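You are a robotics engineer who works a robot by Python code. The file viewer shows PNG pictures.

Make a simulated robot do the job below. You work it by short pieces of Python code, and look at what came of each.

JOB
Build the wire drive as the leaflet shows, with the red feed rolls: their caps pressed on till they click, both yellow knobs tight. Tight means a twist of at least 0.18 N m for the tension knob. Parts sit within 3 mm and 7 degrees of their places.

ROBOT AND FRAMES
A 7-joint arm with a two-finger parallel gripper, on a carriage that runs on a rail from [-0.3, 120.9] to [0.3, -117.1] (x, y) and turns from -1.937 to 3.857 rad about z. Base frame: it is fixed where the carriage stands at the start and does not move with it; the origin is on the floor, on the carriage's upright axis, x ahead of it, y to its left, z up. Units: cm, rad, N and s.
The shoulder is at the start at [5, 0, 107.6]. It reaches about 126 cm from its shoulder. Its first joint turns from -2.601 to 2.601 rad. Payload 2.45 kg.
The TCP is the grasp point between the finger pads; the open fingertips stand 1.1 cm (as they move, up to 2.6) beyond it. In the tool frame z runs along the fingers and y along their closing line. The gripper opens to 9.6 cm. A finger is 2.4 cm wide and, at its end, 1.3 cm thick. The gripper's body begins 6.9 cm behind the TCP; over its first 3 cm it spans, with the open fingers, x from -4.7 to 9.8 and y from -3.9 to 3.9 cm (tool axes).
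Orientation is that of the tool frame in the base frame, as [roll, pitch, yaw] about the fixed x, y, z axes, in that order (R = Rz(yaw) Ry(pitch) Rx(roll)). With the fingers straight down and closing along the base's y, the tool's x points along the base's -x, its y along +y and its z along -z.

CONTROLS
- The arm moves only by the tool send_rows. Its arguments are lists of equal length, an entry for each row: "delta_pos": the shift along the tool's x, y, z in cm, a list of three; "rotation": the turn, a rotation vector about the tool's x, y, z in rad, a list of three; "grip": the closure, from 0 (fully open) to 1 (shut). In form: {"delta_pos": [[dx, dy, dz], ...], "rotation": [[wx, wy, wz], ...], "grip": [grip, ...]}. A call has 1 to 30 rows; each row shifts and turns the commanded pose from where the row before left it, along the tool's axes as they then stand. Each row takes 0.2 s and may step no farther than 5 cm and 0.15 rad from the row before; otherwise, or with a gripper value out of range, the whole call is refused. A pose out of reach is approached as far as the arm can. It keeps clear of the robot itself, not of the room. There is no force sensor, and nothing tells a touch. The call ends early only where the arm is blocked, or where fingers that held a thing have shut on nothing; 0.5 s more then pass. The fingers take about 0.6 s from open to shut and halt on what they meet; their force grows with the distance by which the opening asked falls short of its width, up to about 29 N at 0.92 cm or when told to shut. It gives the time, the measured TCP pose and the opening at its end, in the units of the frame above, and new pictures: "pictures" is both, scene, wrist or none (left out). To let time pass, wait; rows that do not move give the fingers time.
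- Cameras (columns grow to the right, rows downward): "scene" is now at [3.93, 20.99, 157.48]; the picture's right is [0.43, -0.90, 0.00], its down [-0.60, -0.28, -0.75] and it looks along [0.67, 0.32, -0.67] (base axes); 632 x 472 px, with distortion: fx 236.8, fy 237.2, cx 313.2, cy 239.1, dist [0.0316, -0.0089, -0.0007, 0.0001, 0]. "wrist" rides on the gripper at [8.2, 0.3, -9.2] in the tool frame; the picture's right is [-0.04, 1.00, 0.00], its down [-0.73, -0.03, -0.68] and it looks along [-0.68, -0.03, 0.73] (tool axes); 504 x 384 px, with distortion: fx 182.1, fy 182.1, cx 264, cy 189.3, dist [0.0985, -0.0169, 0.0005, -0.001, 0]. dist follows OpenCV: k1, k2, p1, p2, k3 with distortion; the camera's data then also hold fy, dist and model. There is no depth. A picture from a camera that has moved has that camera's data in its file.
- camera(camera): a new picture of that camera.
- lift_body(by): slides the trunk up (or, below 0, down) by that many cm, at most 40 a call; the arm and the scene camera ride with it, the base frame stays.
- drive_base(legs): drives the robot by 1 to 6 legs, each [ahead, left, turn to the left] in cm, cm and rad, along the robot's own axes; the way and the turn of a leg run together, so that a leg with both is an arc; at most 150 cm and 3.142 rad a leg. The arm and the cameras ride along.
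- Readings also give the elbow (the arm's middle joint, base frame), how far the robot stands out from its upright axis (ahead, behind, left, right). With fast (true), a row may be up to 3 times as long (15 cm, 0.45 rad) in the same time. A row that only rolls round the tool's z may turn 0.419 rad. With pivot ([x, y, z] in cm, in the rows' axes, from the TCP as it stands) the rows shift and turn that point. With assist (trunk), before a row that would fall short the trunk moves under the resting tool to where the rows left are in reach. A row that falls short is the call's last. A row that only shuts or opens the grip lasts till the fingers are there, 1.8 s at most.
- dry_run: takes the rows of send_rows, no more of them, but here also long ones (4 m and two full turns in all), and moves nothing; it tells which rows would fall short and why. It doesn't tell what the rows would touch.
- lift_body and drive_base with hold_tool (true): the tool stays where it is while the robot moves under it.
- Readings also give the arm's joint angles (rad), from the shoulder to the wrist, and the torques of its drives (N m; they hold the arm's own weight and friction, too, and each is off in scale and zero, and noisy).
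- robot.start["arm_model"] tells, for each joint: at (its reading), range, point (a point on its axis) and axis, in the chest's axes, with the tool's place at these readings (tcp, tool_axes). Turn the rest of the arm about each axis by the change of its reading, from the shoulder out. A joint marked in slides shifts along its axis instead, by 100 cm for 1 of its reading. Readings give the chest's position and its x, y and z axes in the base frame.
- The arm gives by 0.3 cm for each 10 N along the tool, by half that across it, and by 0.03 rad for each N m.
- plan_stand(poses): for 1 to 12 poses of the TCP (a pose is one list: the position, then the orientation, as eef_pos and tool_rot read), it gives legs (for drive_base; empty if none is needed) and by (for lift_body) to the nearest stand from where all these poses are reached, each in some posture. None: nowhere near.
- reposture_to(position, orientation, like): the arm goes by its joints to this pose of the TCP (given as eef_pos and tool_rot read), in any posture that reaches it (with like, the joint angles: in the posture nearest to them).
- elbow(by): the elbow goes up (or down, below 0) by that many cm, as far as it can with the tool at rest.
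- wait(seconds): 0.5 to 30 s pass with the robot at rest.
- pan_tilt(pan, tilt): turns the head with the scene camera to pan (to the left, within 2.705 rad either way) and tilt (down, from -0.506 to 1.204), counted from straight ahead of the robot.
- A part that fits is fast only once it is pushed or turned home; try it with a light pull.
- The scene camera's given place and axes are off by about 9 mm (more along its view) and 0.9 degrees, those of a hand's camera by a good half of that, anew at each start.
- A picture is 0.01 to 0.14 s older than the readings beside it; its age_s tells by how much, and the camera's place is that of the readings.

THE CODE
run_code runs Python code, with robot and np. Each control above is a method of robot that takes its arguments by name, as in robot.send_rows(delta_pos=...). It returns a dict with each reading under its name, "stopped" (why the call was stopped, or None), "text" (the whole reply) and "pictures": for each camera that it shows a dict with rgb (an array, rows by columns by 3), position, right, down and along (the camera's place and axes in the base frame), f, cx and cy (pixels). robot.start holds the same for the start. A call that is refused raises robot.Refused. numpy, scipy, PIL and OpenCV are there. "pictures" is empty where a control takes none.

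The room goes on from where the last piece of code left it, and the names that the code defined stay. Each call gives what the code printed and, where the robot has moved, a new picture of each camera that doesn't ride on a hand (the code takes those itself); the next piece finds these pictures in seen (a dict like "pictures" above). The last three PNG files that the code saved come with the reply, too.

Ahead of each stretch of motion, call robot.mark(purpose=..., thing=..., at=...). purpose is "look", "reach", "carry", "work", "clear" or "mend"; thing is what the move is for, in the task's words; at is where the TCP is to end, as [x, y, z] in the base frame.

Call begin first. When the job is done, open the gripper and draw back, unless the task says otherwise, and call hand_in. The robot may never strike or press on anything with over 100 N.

Request:
begin()

```text
The code runs in /workdir/runs/start0.
time_s: 0.0
eef_pos: [85.4, 32.37, 119.69]
tool_rot: [-3.141, 0.0, -3.141]
finger_gap: 9.6
joint angles: [-0.384, 1.943, 0.195, 0.274, 0.0, -1.943, 0.382]
joint torques: [-0.11, 36.43, 11.3, 16.82, -0.14, -0.23, 0.06]
elbow: [77.07, 28.75, 137.81]
trunk travel left (down, up): [-58.1, 12.9]
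robot x, y, heading: [0.11, -0.23, -0.001]
stands out: [90.2, 26.7, 141.9, 138.2]
chest position: [-0.01, 0.01, 107.64]
chest axes: [[1.0, 0.0, 0.0], [0.0, 1.0, 0.0], [0.0, 0.0, 1.0]]
head pan, tilt: [0.442, 0.73]
at 0 s; pictures: scene
```

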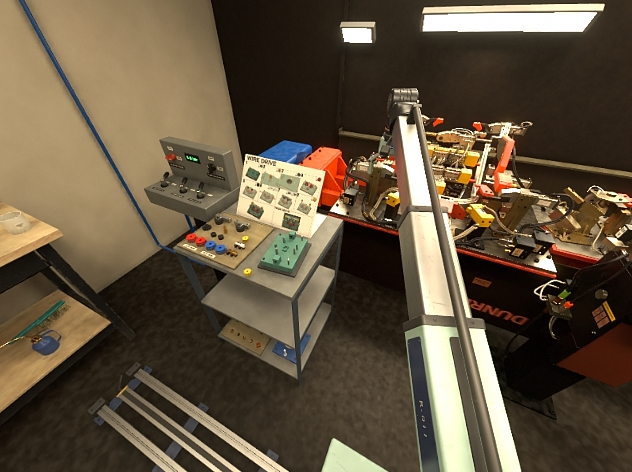

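```python
import numpy as np, cv2, json
from PIL import Image
s=robot.start
for k,v in s.items():
    if k!='pictures': print(k, v)
p=s['pictures']['scene']
print({k:v for k,v in p.items() if k!='rgb'})
im=Image.fromarray(p['rgb']).crop((130,120,360,320)).resize((1150,1000),Image.LANCZOS); im.save('a.png')
w=robot.camera(camera='wrist')
print(w['text'])
Image.fromarray(w['pictures']['wrist']['rgb']).resize((1008,768),Image.LANCZOS).save('w.png')
print([m for m in dir(robot) if not m.startswith('_')])
```

```text
stopped None
text time_s: 0.0
eef_pos: [85.4, 32.37, 119.69]
tool_rot: [-3.141, 0.0, -3.141]
finger_gap: 9.6
joint angles: [-0.384, 1.943, 0.195, 0.274, 0.0, -1.943, 0.382]
joint torques: [-0.11, 36.43, 11.3, 16.82, -0.14, -0.23, 0.06]
elbow: [77.07, 28.75, 137.81]
trunk travel left (down, up): [-58.1, 12.9]
robot x, y, heading: [0.11, -0.23, -0.001]
stands out: [90.2, 26.7, 141.9, 138.2]
chest position: [-0.01, 0.01, 107.64]
chest axes: [[1.0, 0.0, 0.0], [0.0, 1.0, 0.0], [0.0, 0.0, 1.0]]
head pan, tilt: [0.442, 0.73]
time_s 0.0
eef_pos [85.4, 32.37, 119.69]
tool_rot [-3.141, 0.0, -3.141]
finger_gap 9.6
joint angles [-0.384, 1.943, 0.195, 0.274, 0.0, -1.943, 0.382]
joint torques [-0.11, 36.43, 11.3, 16.82, -0.14, -0.23, 0.06]
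elbow [77.07, 28.75, 137.81]
trunk travel left (down, up) [-58.1, 12.9]
robot x, y, heading [0.11, -0.23, -0.001]
stands out [90.2, 26.7, 141.9, 138.2]
chest position [-0.01, 0.01, 107.64]
chest axes [[1.0, 0.0, 0.0], [0.0, 1.0, 0.0], [0.0, 0.0, 1.0]]
head pan, tilt [0.442, 0.73]
arm_model {'at': [-0.38327, 1.94238, 0.19635, 0.27402, -0.00017, -1.94238, 0.38293], 'range': [[-2.56563, 2.56563], [0.66323, 2.40855], [0.0, 0.29671], [0.0, 0.29671], [-2.86234, 2.86234], [-2.00713, 2.00713], [-3.00197, 3.00197]], 'point': [[5.0, 0.0, -13.0], [5.0, 0.0, 0.0], [51.35, 18.69, 19.47], [76.75, 28.93, 30.15], [76.75, 28.93, 30.15], [85.39, 32.41, 33.78], [85.39, 32.41, 27.28]], 'axis': [[0.0, 0.0, -1.0], [0.3739, -0.9275, 0.0], [0.8642, 0.3484, 0.3631], [0.8642, 0.3484, 0.3631], [0.8642, 0.3484, 0.3631], [0.3739, -0.9275, 0.0002], [0.0, -0.0002, -1.0]], 'slides': [False, False, True, True, False, False, False], 'tcp': [85.39, 32.41, 12.12], 'tool_axes': [[-1.0, -0.0003, 0.0], [-0.0003, 1.0, -0.0002], [0.0, -0.0002, -1.0]]}
{'position': array([  3.93,  20.99, 157.48]), 'right': array([ 0.4272, -0.9041,  0.    ]), 'down': array([-0.6026, -0.2847, -0.7455]), 'along': array([ 0.674 ,  0.3185, -0.6665]), 'f': 236.8, 'cx': 313.2, 'cy': 239.1, 'fy': 237.2, 'dist': array([ 0.0316, -0.0089, -0.0007,  0.0001,  0.    ]), 'model': 'radial', 'age_s': 0.084}
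taken
['Refused', 'start']
at 0 s; pictures: a.png, w.png
```

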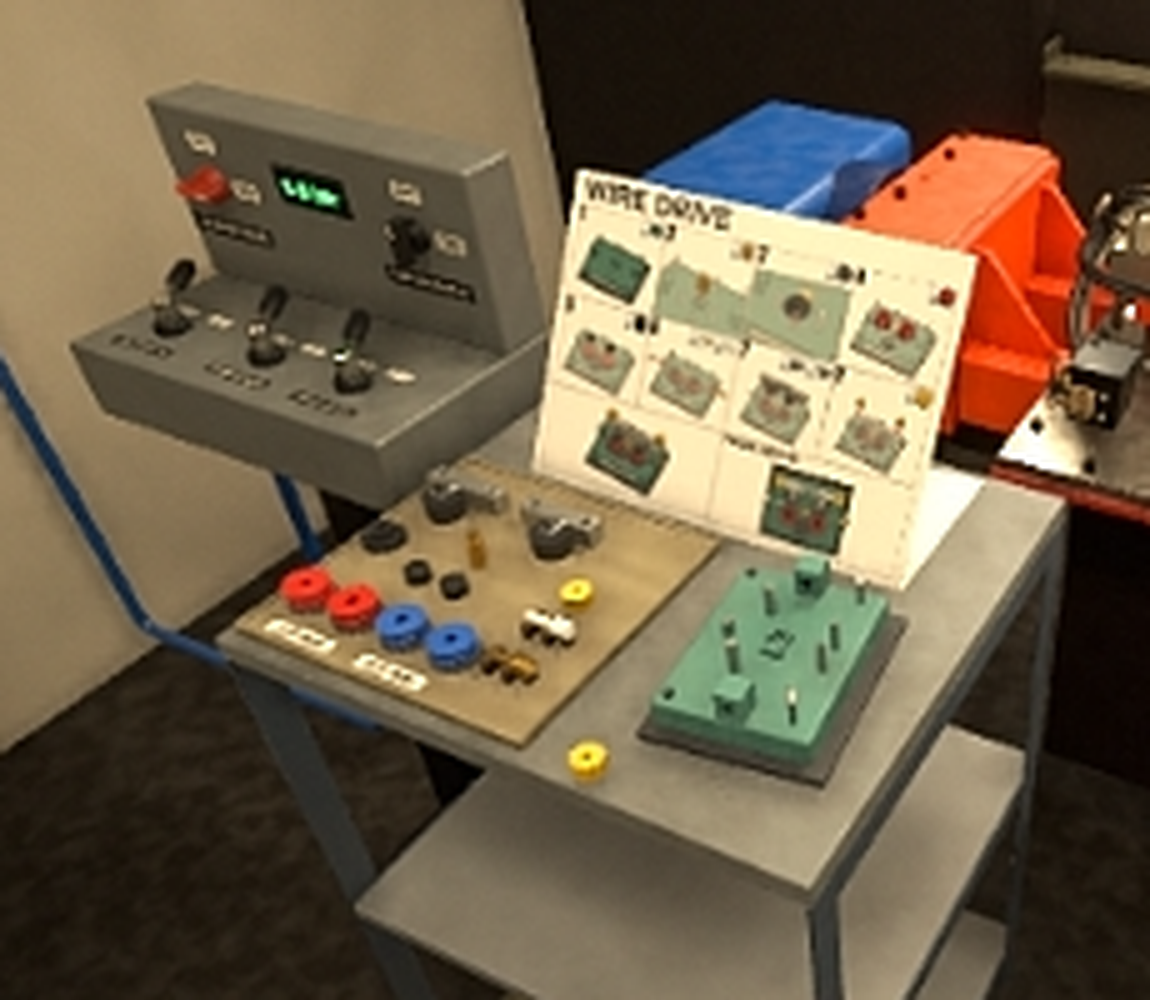

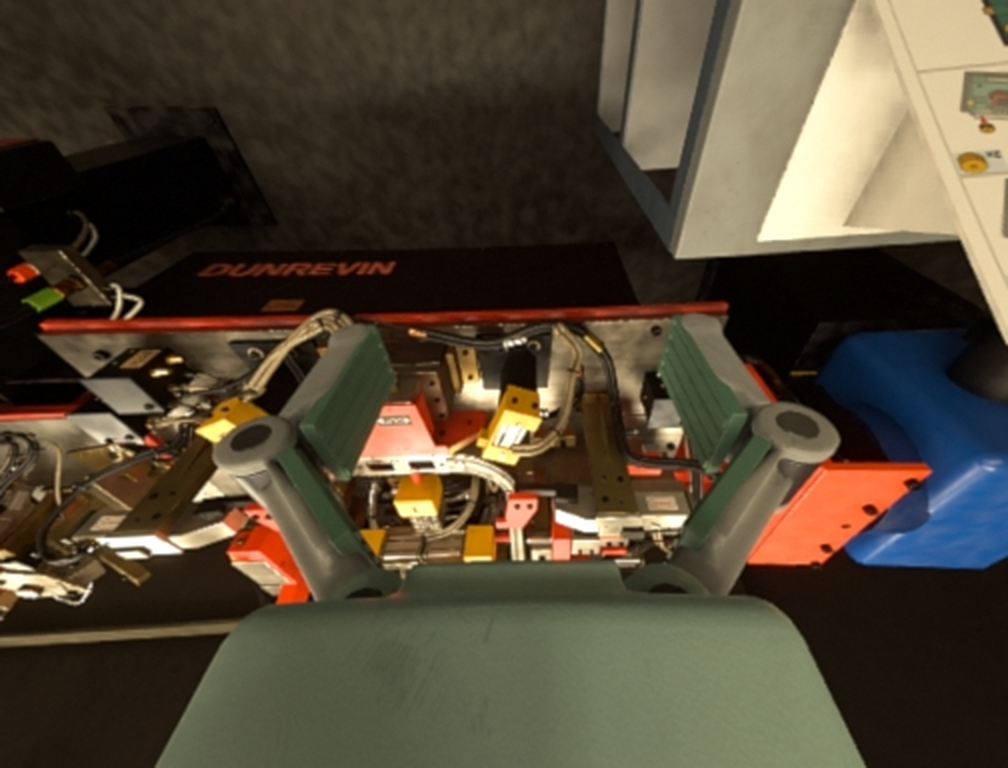

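```python
from scipy.spatial.transform import Rotation as Rot
np.set_printoptions(precision=3,suppress=True,linewidth=160)
def K(p): return np.array([[p['f'],0,p['cx']],[0,p.get('fy',p['f']),p['cy']],[0,0,1.]])
def CR(p):
    M=np.array([p['right'],p['down'],p['along']],float).T
    u,_,vt=np.linalg.svd(M); return u@vt
def ray(p,uv):
    n=cv2.undistortPointsIter(np.array([[uv]],float),K(p),np.array(p['dist'],float),None,None,(3,100,1e-9))[0,0]
    d=CR(p)@np.array([n[0],n[1],1]); return np.array(p['position'],float),d/np.linalg.norm(d)
def onz(p,uv,z):
    o,d=ray(p,uv); return o+d*(z-o[2])/d[2]
def proj(p,P):
    P=np.atleast_2d(np.array(P,float)); c=(P-p['position'])@CR(p)
    return cv2.projectPoints(c,np.zeros(3),np.zeros(3),K(p),np.array(p['dist'],float))[0][:,0]
def tri(obs):
    A=np.zeros((3,3));b=np.zeros(3)
    for p,uv in obs:
        o,d=ray(p,uv);M=np.eye(3)-np.outer(d,d);A+=M;b+=M@o
    X=np.linalg.solve(A,b); return X,[np.round(proj(p,X)[0]-uv,1) for p,uv in obs]
S0=s['pictures']['scene'];W0=w['pictures']['wrist']
print({k:v for k,v in W0.items() if k!='rgb'})
print(tri([(S0,(343.2,220.2)),(W0,(338,129))]))
def c0(x,y): return (130+x/5-.4,120+y/5-.4)
for z in (80,):
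  for n,q in dict(fr=(812,892),fl=(218,640),br=(1068,503),knob=(588,765),base=(775,670),red=(305,595),leafl=(533,470),leafr=(903,590),arm=(460,505)).items(): print(n,onz(S0,c0(*q),z))
```

```text
{'position': array([ 77.18,  32.75, 129.03]), 'right': array([ 0.039,  0.999, -0.001]), 'down': array([ 0.734, -0.028,  0.679]), 'along': array([ 0.678, -0.027, -0.734]), 'f': 182.1, 'cx': 264.0, 'cy': 189.3, 'fy': 182.1, 'dist': array([ 0.099, -0.017,  0.001, -0.001,  0.   ]), 'model': 'radial', 'age_s': 0.085}
(array([98.561, 49.573, 83.856]), [array([-1.7, -1.1]), array([-4.3, -0.6])])
fr [48.203 50.907 80.   ]
fl [ 48.904 114.642  80.   ]
br [102.966  49.922  80.   ]
knob [51.165 74.184 80.   ]
base [67.653 65.63  80.   ]
red [ 57.014 112.284  80.   ]
leafl [ 83.182 105.763  80.   ]
leafr [82.657 59.831 80.   ]
arm [ 74.735 108.653  80.   ]
at 0 s; pictures: none, as the robot has not moved
```

```python
o,d=ray(S0,c0(978,258)); print('leaf top',o+d*(58-o[1])/d[1])
robot.mark(purpose='reach',thing='wire drive parts on the cart',at=[85.4,32.4,119.7])
r=robot.drive_base(legs=[[0,50,0]],hold_tool=True); print(r['text'])
r=robot.pan_tilt(pan=0.15,tilt=0.85); print(r['text'])
S1=r['pictures']['scene']
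print({k:v for k,v in S1.items() if k!='rgb'})
def crop(p,box,sc,name=None,rot=False):
    im=Image.fromarray(p['rgb']).crop(box); im=im.resize((im.width*sc,im.height*sc),Image.BICUBIC)
    if rot: im=im.rotate(180)
    if name: im.save(name)
    return im
crop(S1,(170,110,430,310),5,'a.png')
```

```text
leaf top [ 94.613  58.    110.048]
time_s: 10.7
eef_pos: [85.43, 32.23, 119.83]
tool_rot: [-3.141, 0.0, -3.141]
finger_gap: 9.6
joint angles: [0.215, 1.96, 0.182, 0.25, 0.0, -1.96, -0.215]
joint torques: [-0.23, 34.36, 12.13, 17.62, -0.11, -0.19, 0.03]
elbow: [76.43, 34.29, 137.82]
trunk travel left (down, up): [-58.1, 12.9]
robot x, y, heading: [-0.28, 50.02, -0.001]
stands out: [90.2, 26.7, 92.0, 188.1]
chest position: [-0.04, 49.78, 107.57]
chest axes: [[1.0, -0.0008, 0.0], [0.0008, 1.0, 0.0001], [0.0, -0.0001, 1.0]]
head pan, tilt: [0.442, 0.73]
time_s: 11.9
eef_pos: [85.43, 32.25, 119.83]
tool_rot: [-3.141, 0.0, -3.141]
finger_gap: 9.6
joint angles: [0.215, 1.96, 0.182, 0.25, 0.0, -1.96, -0.215]
joint torques: [-0.3, 34.82, 11.91, 17.67, -0.13, -0.17, 0.08]
elbow: [76.34, 34.63, 137.6]
trunk travel left (down, up): [-58.1, 12.9]
robot x, y, heading: [-0.28, 50.02, -0.001]
stands out: [90.2, 26.7, 92.0, 188.1]
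chest position: [-0.04, 49.79, 107.57]
chest axes: [[1.0, -0.0008, 0.0], [0.0008, 1.0, 0.0], [0.0, 0.0, 1.0]]
head pan, tilt: [0.15, 0.848]
{'position': array([  4.02,  68.2 , 156.41]), 'right': array([ 0.148, -0.989,  0.   ]), 'down': array([-0.742, -0.111, -0.661]), 'along': array([ 0.654,  0.098, -0.75 ]), 'f': 236.8, 'cx': 313.2, 'cy': 239.1, 'fy': 237.2, 'dist': array([ 0.032, -0.009, -0.001,  0.   ,  0.   ]), 'model': 'radial', 'age_s': 0.087}
at 12 s; pictures: scene, a.png
```

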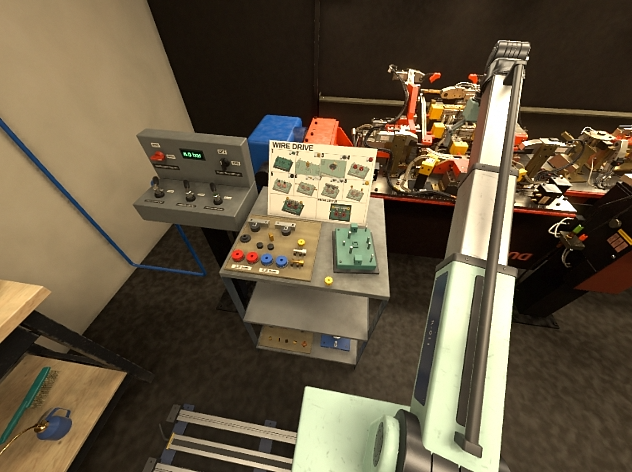

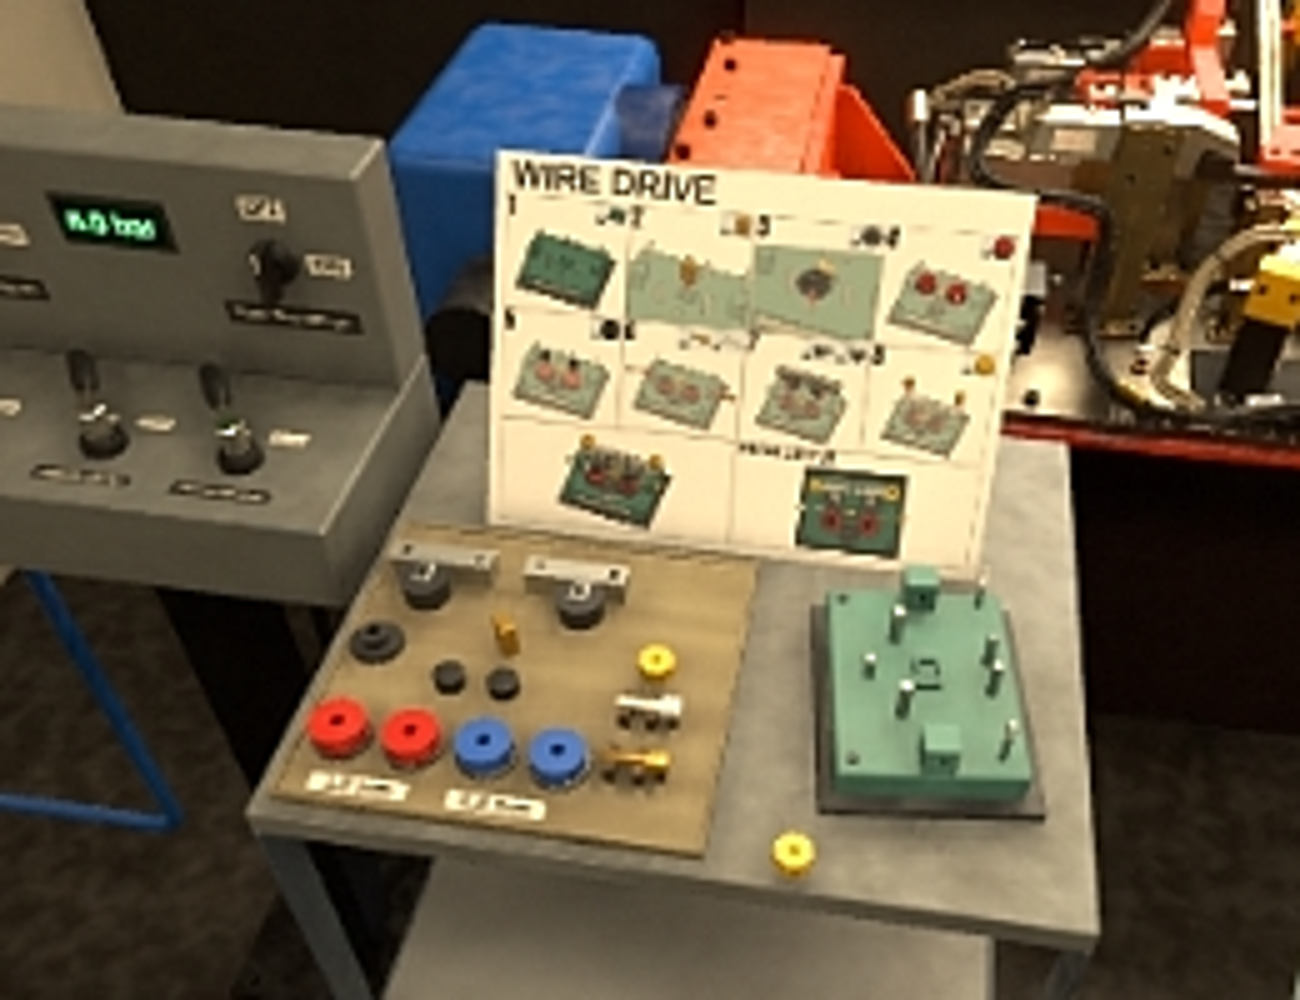

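```python
def c1(x,y): return (170+x/5-.4,110+y/5-.4)
pts=dict(fr=((812,892),(1100,935)),fl=((218,640),(247,812)),br=((1068,503),(1068,447)),knob=((588,758),(793,850)),knob2=((576,590),(657,658)),
 red1=((305,582),(338,720)),red2=((354,601),(410,730)),leafTL=((580,170),(497,151)),leafTR=((978,258),(1037,197)),leafBL=((533,470),(489,523)),leafBR=((903,590),(978,577)),
 deskFR=((378,447),(322,538)),deskTop=((466,173),(350,178)),deskTopB=((507,150),(384,140)),boardFR=((522,745),(703,855)),boardBR=((720,541),(756,562)),hole1=((668,693),(852,757)),hole2=((751,573),(842,598)))
for n,(a,b) in pts.items(): print(n,*tri([(S0,c0(*a)),(S1,c1(*b))]))
# average several frames to cut grain
def snap(cam='wrist',n=6):
    ps=[robot.camera(camera=cam)['pictures'][cam] for i in range(n)]
    p=dict(ps[-1]); p['rgb']=np.mean([q['rgb'].astype(float) for q in ps],0).round().astype(np.uint8); return p
S1=snap('scene',8)
crop(S1,(215,205,395,300),8,'a.png')
crop(S1,(260,138,385,230),10,'b.png')
crop(S1,(250,310,360,360),10,'c.png')
```

```text
fr [45.084 48.881 85.179] [array([-0.2,  0.4]), array([ 0. , -0.4])]
fl [ 45.827 108.35   85.172] [array([-0.1,  0.1]), array([ 0. , -0.2])]
br [97.535 48.367 84.012] [array([-0.1,  0.4]), array([ 0.1, -0.4])]
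knob [47.103 69.51  87.37 ] [array([-0.1,  0.3]), array([ 0. , -0.3])]
knob2 [61.651 81.502 88.463] [array([-0.1,  0.2]), array([ 0. , -0.3])]
red1 [ 52.053 103.019  88.93 ] [array([-0.1,  0.2]), array([ 0. , -0.2])]
red2 [52.28  97.828 88.488] [array([-0.1,  0.2]), array([ 0. , -0.3])]
leafTL [ 92.878  99.319 111.236] [array([ 0., -0.]), array([0., 0.])]
leafTR [ 91.942  56.93  111.311] [array([-0.1,  0.3]), array([ 0.1, -0.3])]
leafBL [77.203 99.445 85.697] [array([-0.1,  0.2]), array([ 0. , -0.2])]
leafBR [76.88  57.004 85.591] [array([-0. ,  0.1]), array([ 0. , -0.2])]
deskFR [ 68.696 110.16   90.484] [array([-0.1,  0.5]), array([ 0. , -0.6])]
deskTop [ 89.053 110.373 110.201] [array([-0. ,  0.3]), array([-0. , -0.4])]
deskTopB [ 93.828 109.025 111.054] [array([-0. ,  0.2]), array([-0. , -0.3])]
boardFR [46.417 75.556 86.529] [array([-0.2,  0.5]), array([ 0.1, -0.6])]
boardBR [75.315 75.622 86.109] [array([-0.,  0.]), array([ 0., -0.])]
hole1 [53.621 66.21  89.836] [array([-0.1,  0.3]), array([ 0. , -0.4])]
hole2 [69.127 68.107 89.47 ] [array([-0.1,  0.3]), array([ 0. , -0.4])]
at 12 s; pictures: a.png, b.png, c.png
```

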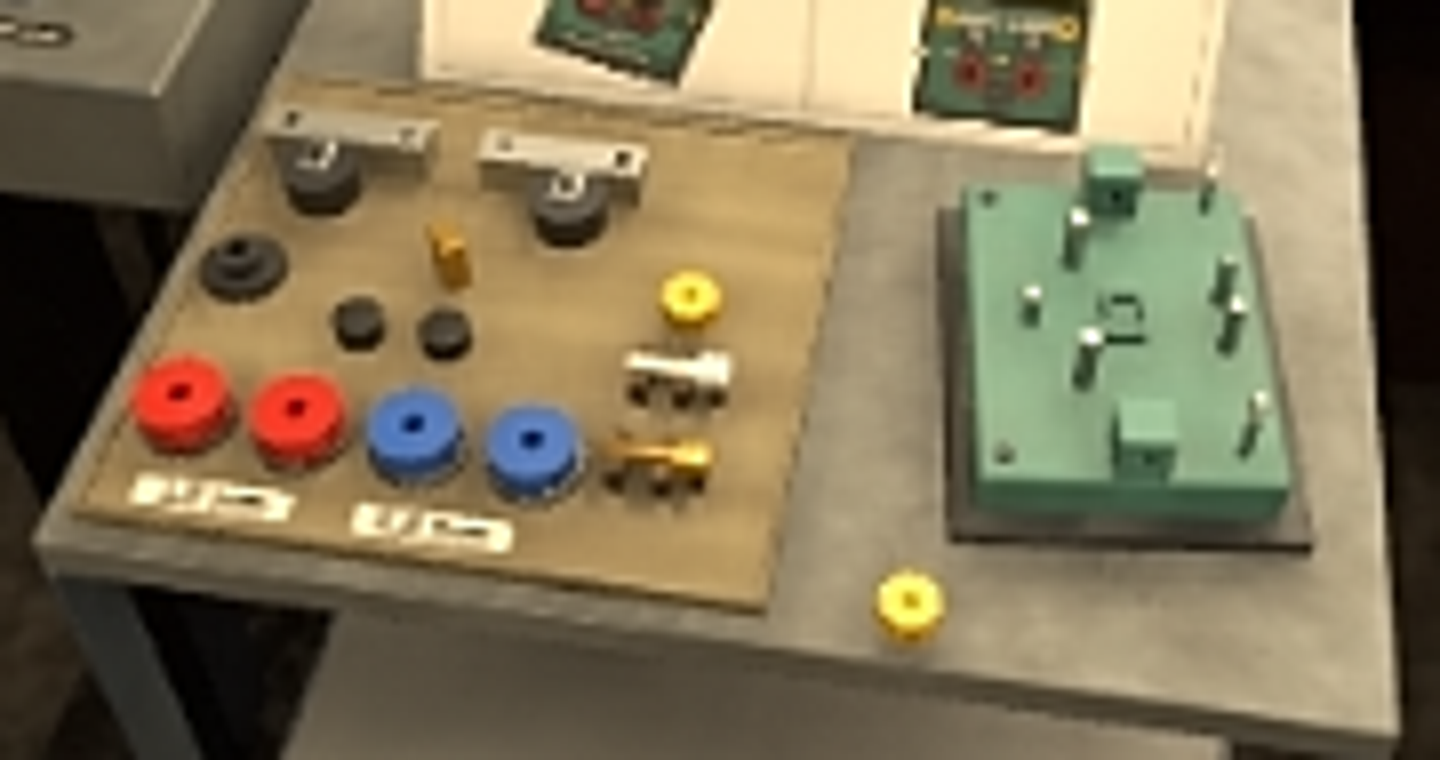

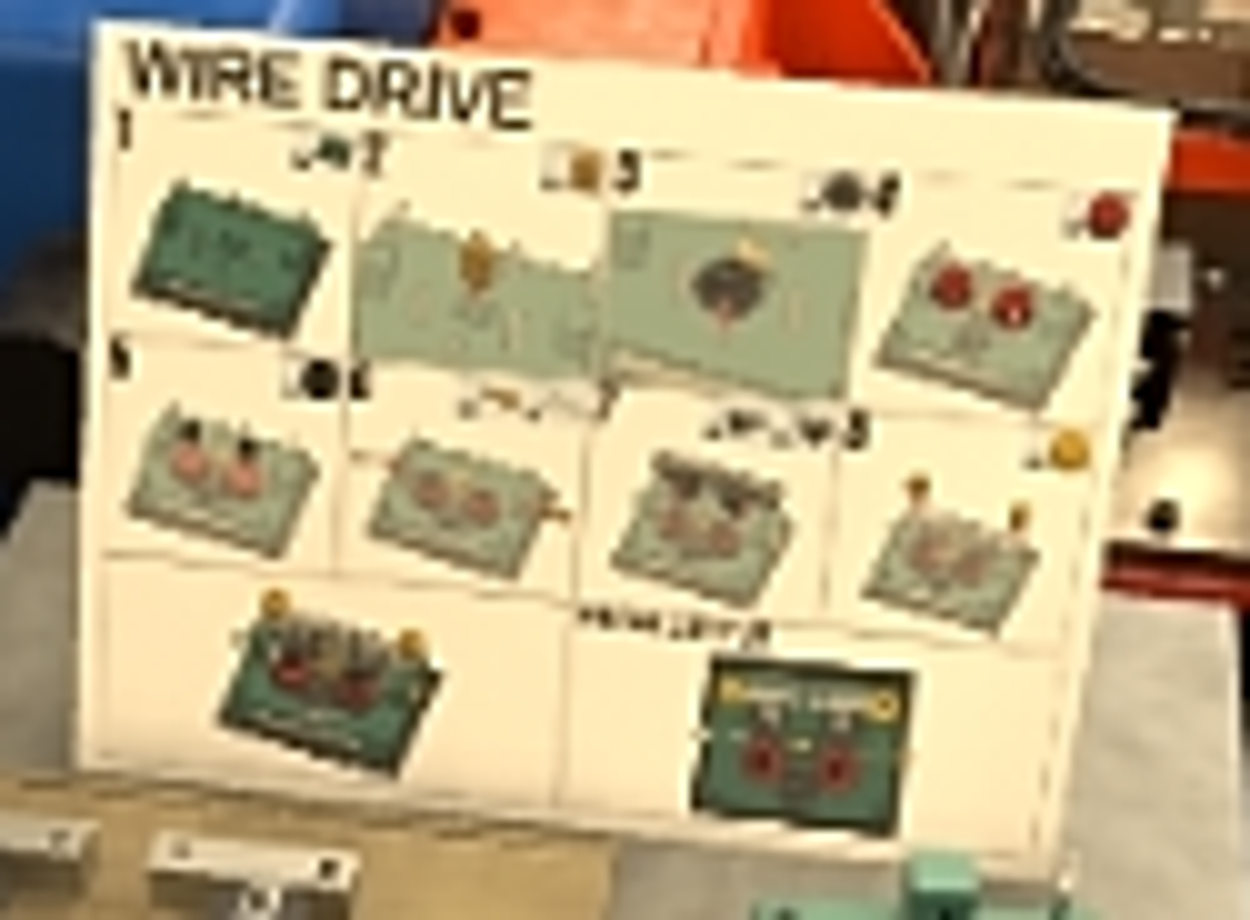

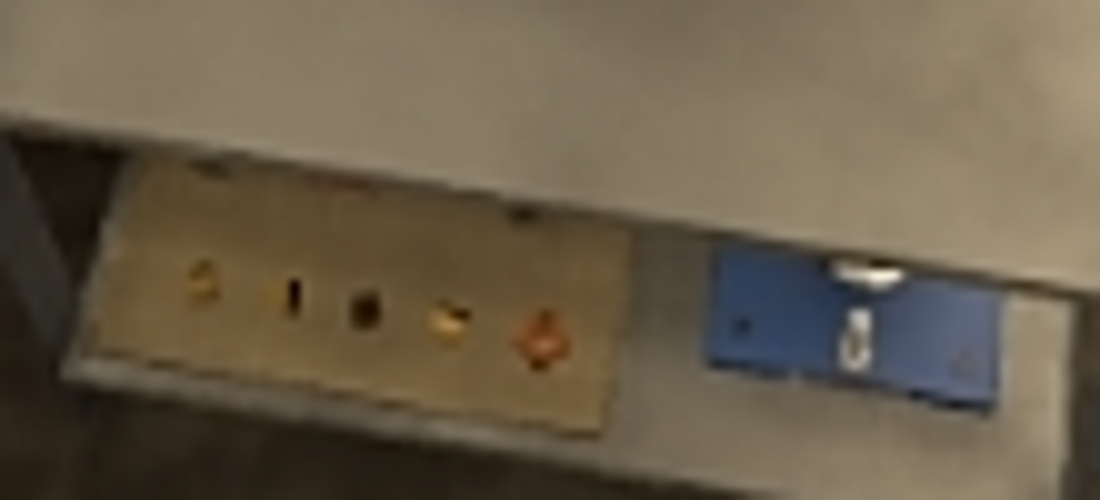

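```python
from scipy.spatial.transform import Slerp
import pickle
def Rdown(yaw=0.,tilt=0.):
    # yaw (deg) about world z, 0 = camera on the robot's side; tilt (deg) swings fingers away from the camera side
    return Rot.from_euler('z',yaw,degrees=True)*Rot.from_euler('y',-tilt,degrees=True)*Rot.from_matrix(np.diag([-1.,1,-1]))
class St: pass
st=St(); st.p=np.array(r['eef_pos'],float); st.R=Rot.from_euler('xyz',r['tool_rot']); st.g=0.; st.r=r
def rows_for(wps,v=4.0,w=0.13,p0=None,R0=None,g0=None):
    p=st.p.copy() if p0 is None else p0; R=st.R if R0 is None else R0; g=st.g if g0 is None else g0
    out=[]
    for wp in wps:
        P=np.array(wp.get('p',p),float); Q=wp.get('R',R); G=wp.get('g',g)
        vv=wp.get('v',v); ww=wp.get('w',w)
        n=max(1,int(np.ceil(np.linalg.norm(P-p)/vv-1e-6)),int(np.ceil((R.inv()*Q).magnitude()/ww-1e-6)),wp.get('n',1))
        rv=(R.inv()*Q).as_rotvec()
        for i in range(1,n+1):
            t=i/n; out.append((p+(P-p)*t,R*Rot.from_rotvec(rv*t),g+(G-g)*t))
        p,R,g=P,Q,G
    return out
def to_rows(poses,p,R):
    dp=[];dr=[];gr=[]
    for P,Q,G in poses:
        dp.append([float(x) for x in R.inv().apply(P-p)]); dr.append([float(x) for x in (R.inv()*Q).as_rotvec()]); gr.append(float(np.clip(G,0,1))); p,R=P,Q
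    return dict(delta_pos=dp,rotation=dr,grip=gr)
LOG=[]
def report(r):
    Rm=Rot.from_euler('xyz',r['tool_rot'])
    print('t',r['time_s'],'cmd',st.p,'err',np.array(r['eef_pos'])-st.p,'rot err',(Rm*st.R.inv()).as_rotvec(),'gap',r['finger_gap'],'stop',r['stopped']); print('   q',r['joint angles'],'tau',r['joint torques'])
def send(poses,quiet=False):
    for i in range(0,len(poses),30):
        ch=poses[i:i+30]
        r=robot.send_rows(**to_rows(ch,st.p,st.R)); st.r=r
        st.p,st.R,st.g=ch[-1]
        LOG.append((st.p.copy(),st.R,st.g,{k:v for k,v in r.items() if k!='pictures'}))
        if r['stopped']:
            report(r); print(r['text']); st.p=np.array(r['eef_pos'],float); st.R=Rot.from_euler('xyz',r['tool_rot']); raise RuntimeError('stopped')
    if not quiet: report(r)
    return r
def go(*wps,quiet=False,**k): return send(rows_for(wps,**k),quiet)
def dry(*wps,**k):
    ps=rows_for(wps,v=1000,w=1.0)
    print(robot.dry_run(**to_rows(ps,st.p,st.R))['text'])
V={}
def view(name,n=6,sc=2,show=True):
    p=snap('wrist',n); p['tcp']=np.array(st.r['eef_pos'],float); p['Rm']=Rot.from_euler('xyz',st.r['tool_rot']); p['cp']=st.p.copy(); p['cR']=st.R; p['gap']=st.r['finger_gap']; p['q']=st.r['joint angles']
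    V[name]=p
    if show: crop(p,(0,0,504,384),sc,name+'.png')
    return p
robot.mark(purpose='look',thing='green base plate of the wire drive',at=[60,61,102])
go(dict(p=[60,61,102],R=Rdown(0,0)))
p=view('b0',sc=3)
print(p['Rm'].inv().apply(p['position']-p['tcp']), p['Rm'].inv().as_matrix()@CR(p))
print(Rot.from_euler('xyz',s['tool_rot']).inv().apply(W0['position']-s['eef_pos']))
```

```text
t 14.6 cmd [ 60.  61. 102.] err [ 0.11 -0.06 -0.1 ] rot err [-0.005 -0.001 -0.002] gap 9.6 stop None
   q [-0.201, 1.847, 0.031, 0.093, -0.003, -1.845, 0.201] tau [-0.44, 22.26, 8.57, 12.91, -0.04, -0.23, 0.1]
[ 8.071  0.424 -9.36 ] [[-0.039 -0.732 -0.681]
 [ 0.999 -0.029 -0.025]
 [-0.001 -0.681  0.732]]
[ 8.22   0.379 -9.34 ]
at 15 s; pictures: scene, b0.png
```

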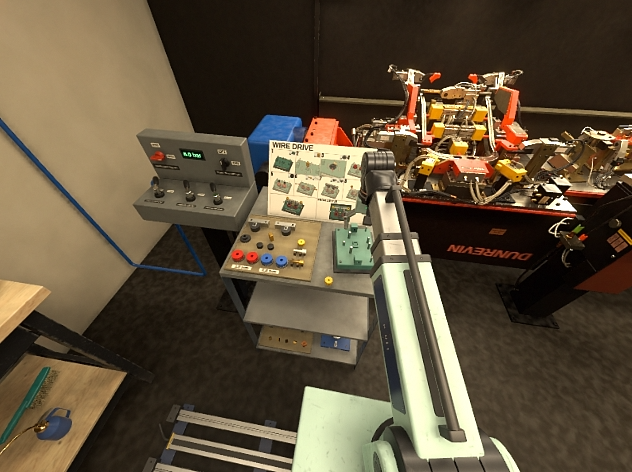

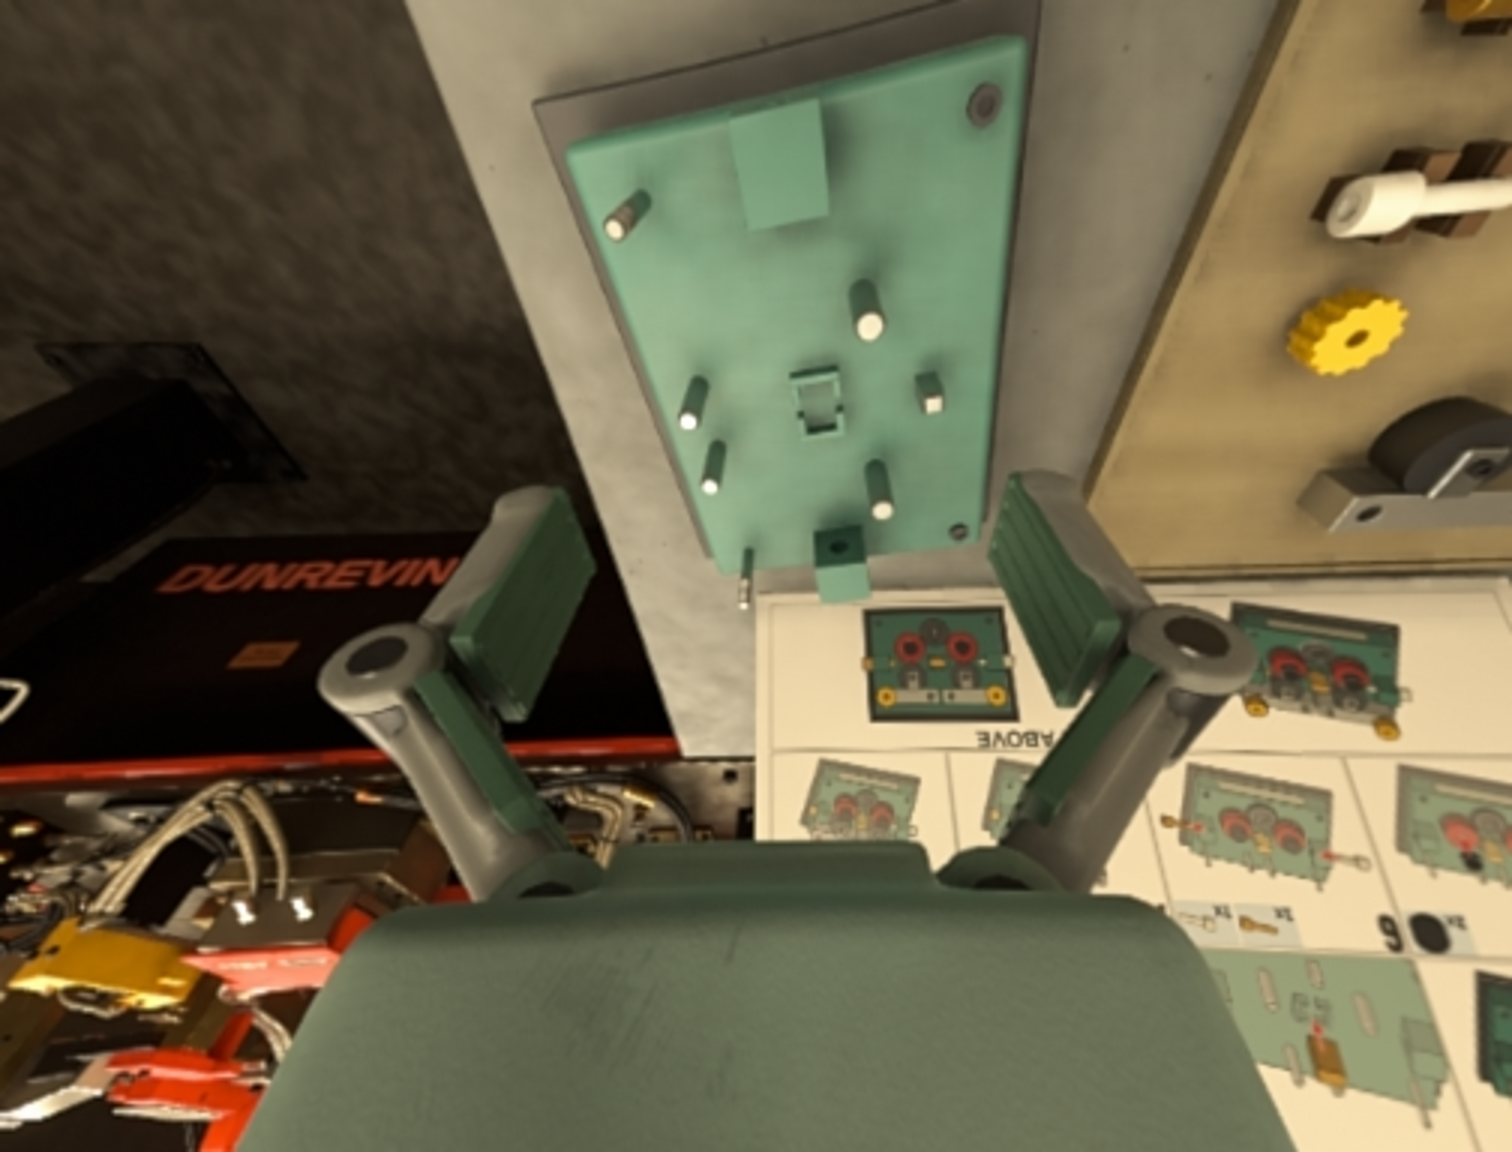

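```python
Rc0=V['b0']['Rm'].inv().as_matrix()@CR(V['b0']); tc0=np.array([8.2,.33,-9.24])
def fake(P,R):
    q=dict(V['b0']); M=R.as_matrix()@Rc0; q['position']=np.array(P)+R.apply(tc0); q['right'],q['down'],q['along']=M.T; return q
BL=np.array([77.2,99.4,85.6]);BR=np.array([76.9,57,85.6]);TL=np.array([92.6,99.3,111.3])
def leaf(u,v): return BL+(BR-BL)*u+(TL-BL)*v
ims=[]
for P,t in [([79,78,108],35),([77,78,110],45),([80,79,106],28),([76,78,107],35)]:
    q=fake(P,Rdown(0,t)); im=V['b0']['rgb'].copy()//2
    for v in (0,.33,.63,.92,1):
        cv2.polylines(im,[proj(q,[leaf(u,v) for u in np.linspace(0,1,9)]).astype(np.int32)],False,(255,255,0))
    for u in np.linspace(0,1,5):
        cv2.polylines(im,[proj(q,[leaf(u,v) for v in np.linspace(0,1,9)]).astype(np.int32)],False,(255,255,0))
    ims.append(im)
Image.fromarray(np.vstack([np.hstack(ims[:2]),np.hstack(ims[2:])])).save('a.png')
```

```text
at 15 s; pictures: a.png
```

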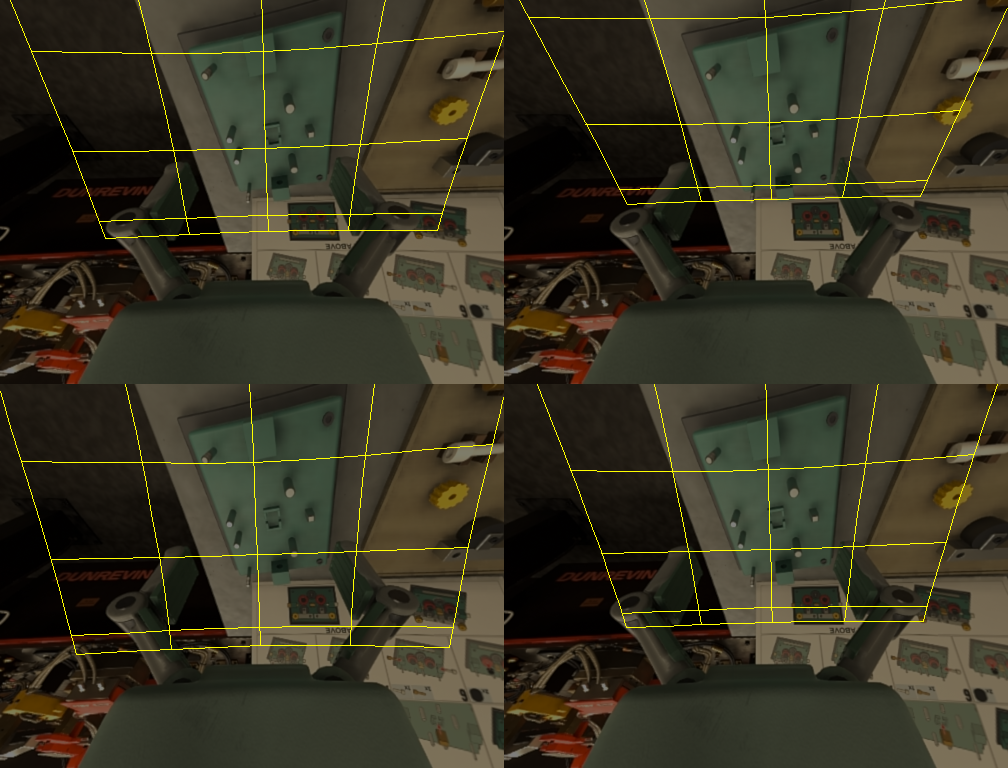

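```python
robot.mark(purpose='look',thing='leaflet',at=[80.5,78.5,107])
go(dict(p=[80.5,78.5,107],R=Rdown(0,28)))
p=view('L0',n=8,show=False)
print(p['Rm'].inv().apply(p['position']-p['tcp']),p['cR'].inv().apply(p['position']-p['cp']))
def rect(p,O,U,Vv,nu,nv):
    uu,vv=np.meshgrid(np.arange(nu),np.arange(nv))
    P=O+uu[...,None]*U+vv[...,None]*Vv
    c=(P.reshape(-1,3)-p['position'])@CR(p); x=c[:,0]/c[:,2];y=c[:,1]/c[:,2];k1,k2,p1,p2,k3=p['dist'];r2=x*x+y*y;f=1+k1*r2+k2*r2*r2
    X=(x*f+2*p1*x*y+p2*(r2+2*x*x))*p['f']+p['cx'];Y=(y*f+p1*(r2+2*y*y)+2*p2*x*y)*p['fy']+p['cy']
    X[(r2>4.5)|(c[:,2]<0)]=-9
    return cv2.remap(p['rgb'],X.reshape(nv,nu).astype(np.float32),Y.reshape(nv,nu).astype(np.float32),cv2.INTER_LANCZOS4)
im=rect(p,leaf(-.02,1.02),(BR-BL)/1800,(BL-TL)/1270,1872,1320)
Image.fromarray(im[:,:960]).save('a.png');Image.fromarray(im[:,900:]).save('b.png')
```

```text
t 16.7 cmd [ 80.5  78.5 107. ] err [0.17 0.15 0.02] rot err [-0.004 -0.002  0.   ] gap 9.6 stop None
   q [-0.414, 1.824, 0.112, 0.168, -0.195, -1.375, 0.405] tau [0.04, 30.08, 8.32, 12.2, -0.38, 0.55, 0.04]
[ 8.124  0.268 -9.153] [ 7.986  0.43  -9.071]
at 17 s; pictures: scene, a.png, b.png
```

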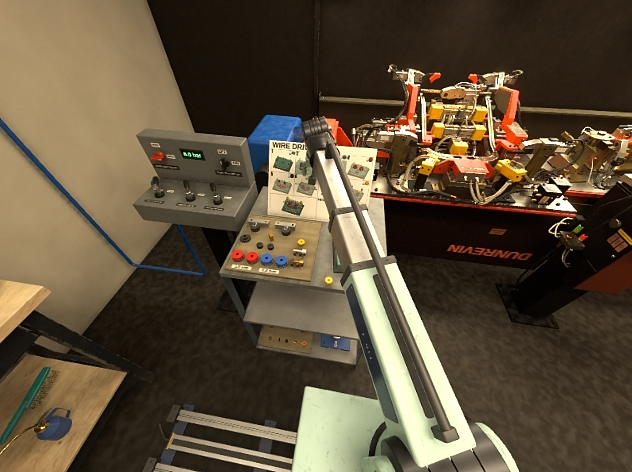

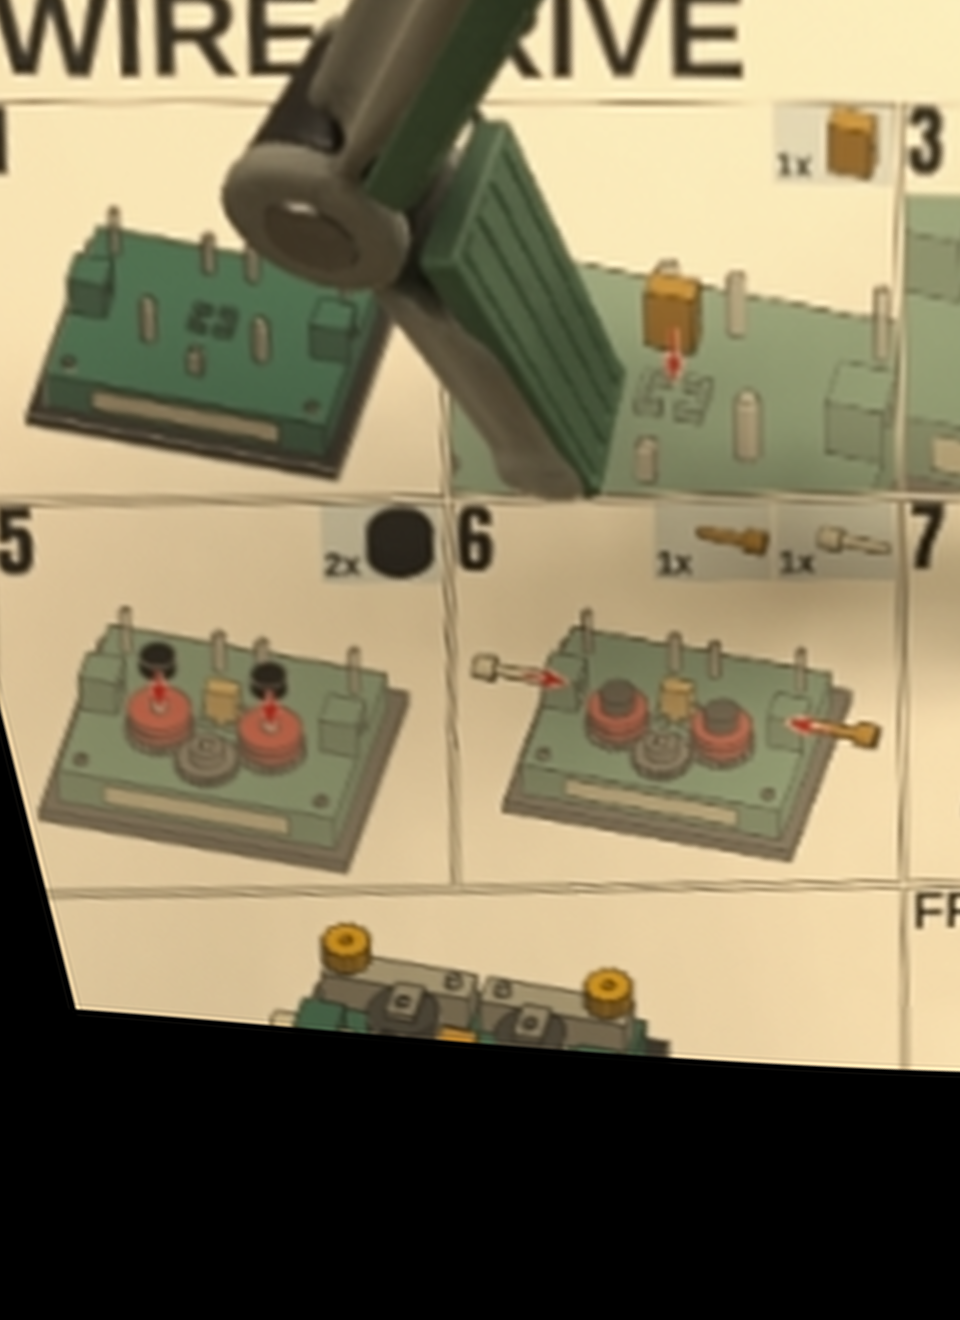

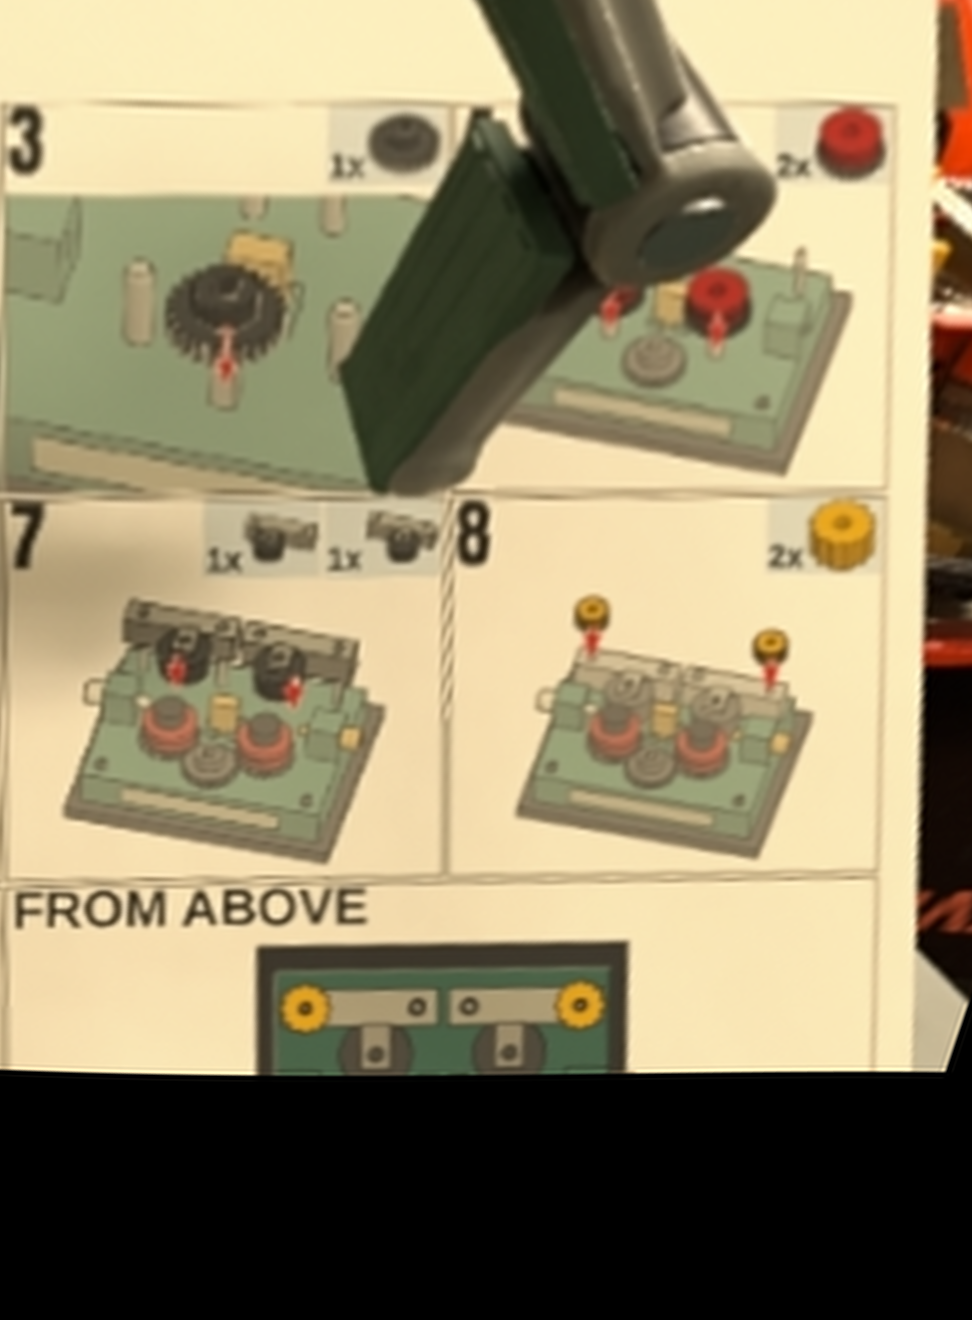

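```python
robot.mark(purpose='reach',thing='brass centre guide',at=[57.5,92,101])
go(dict(p=[57.5,92,101],R=Rdown(8,0)))
p=view('p0',n=8,sc=3)
print(p['Rm'].inv().apply(p['position']-p['tcp']),p['cR'].inv().apply(p['position']-p['cp']))
```

```text
t 18.9 cmd [ 57.5  92.  101. ] err [ 0.19  0.06 -0.07] rot err [-0.005 -0.001 -0.   ] gap 9.6 stop None
   q [-0.675, 1.789, 0.089, 0.143, -0.003, -1.791, 0.534] tau [0.1, 27.73, 6.41, 10.32, -0.01, -0.17, 0.02]
[ 8.129  0.463 -9.282] [ 7.932  0.539 -9.21 ]
at 19 s; pictures: scene, p0.png
```

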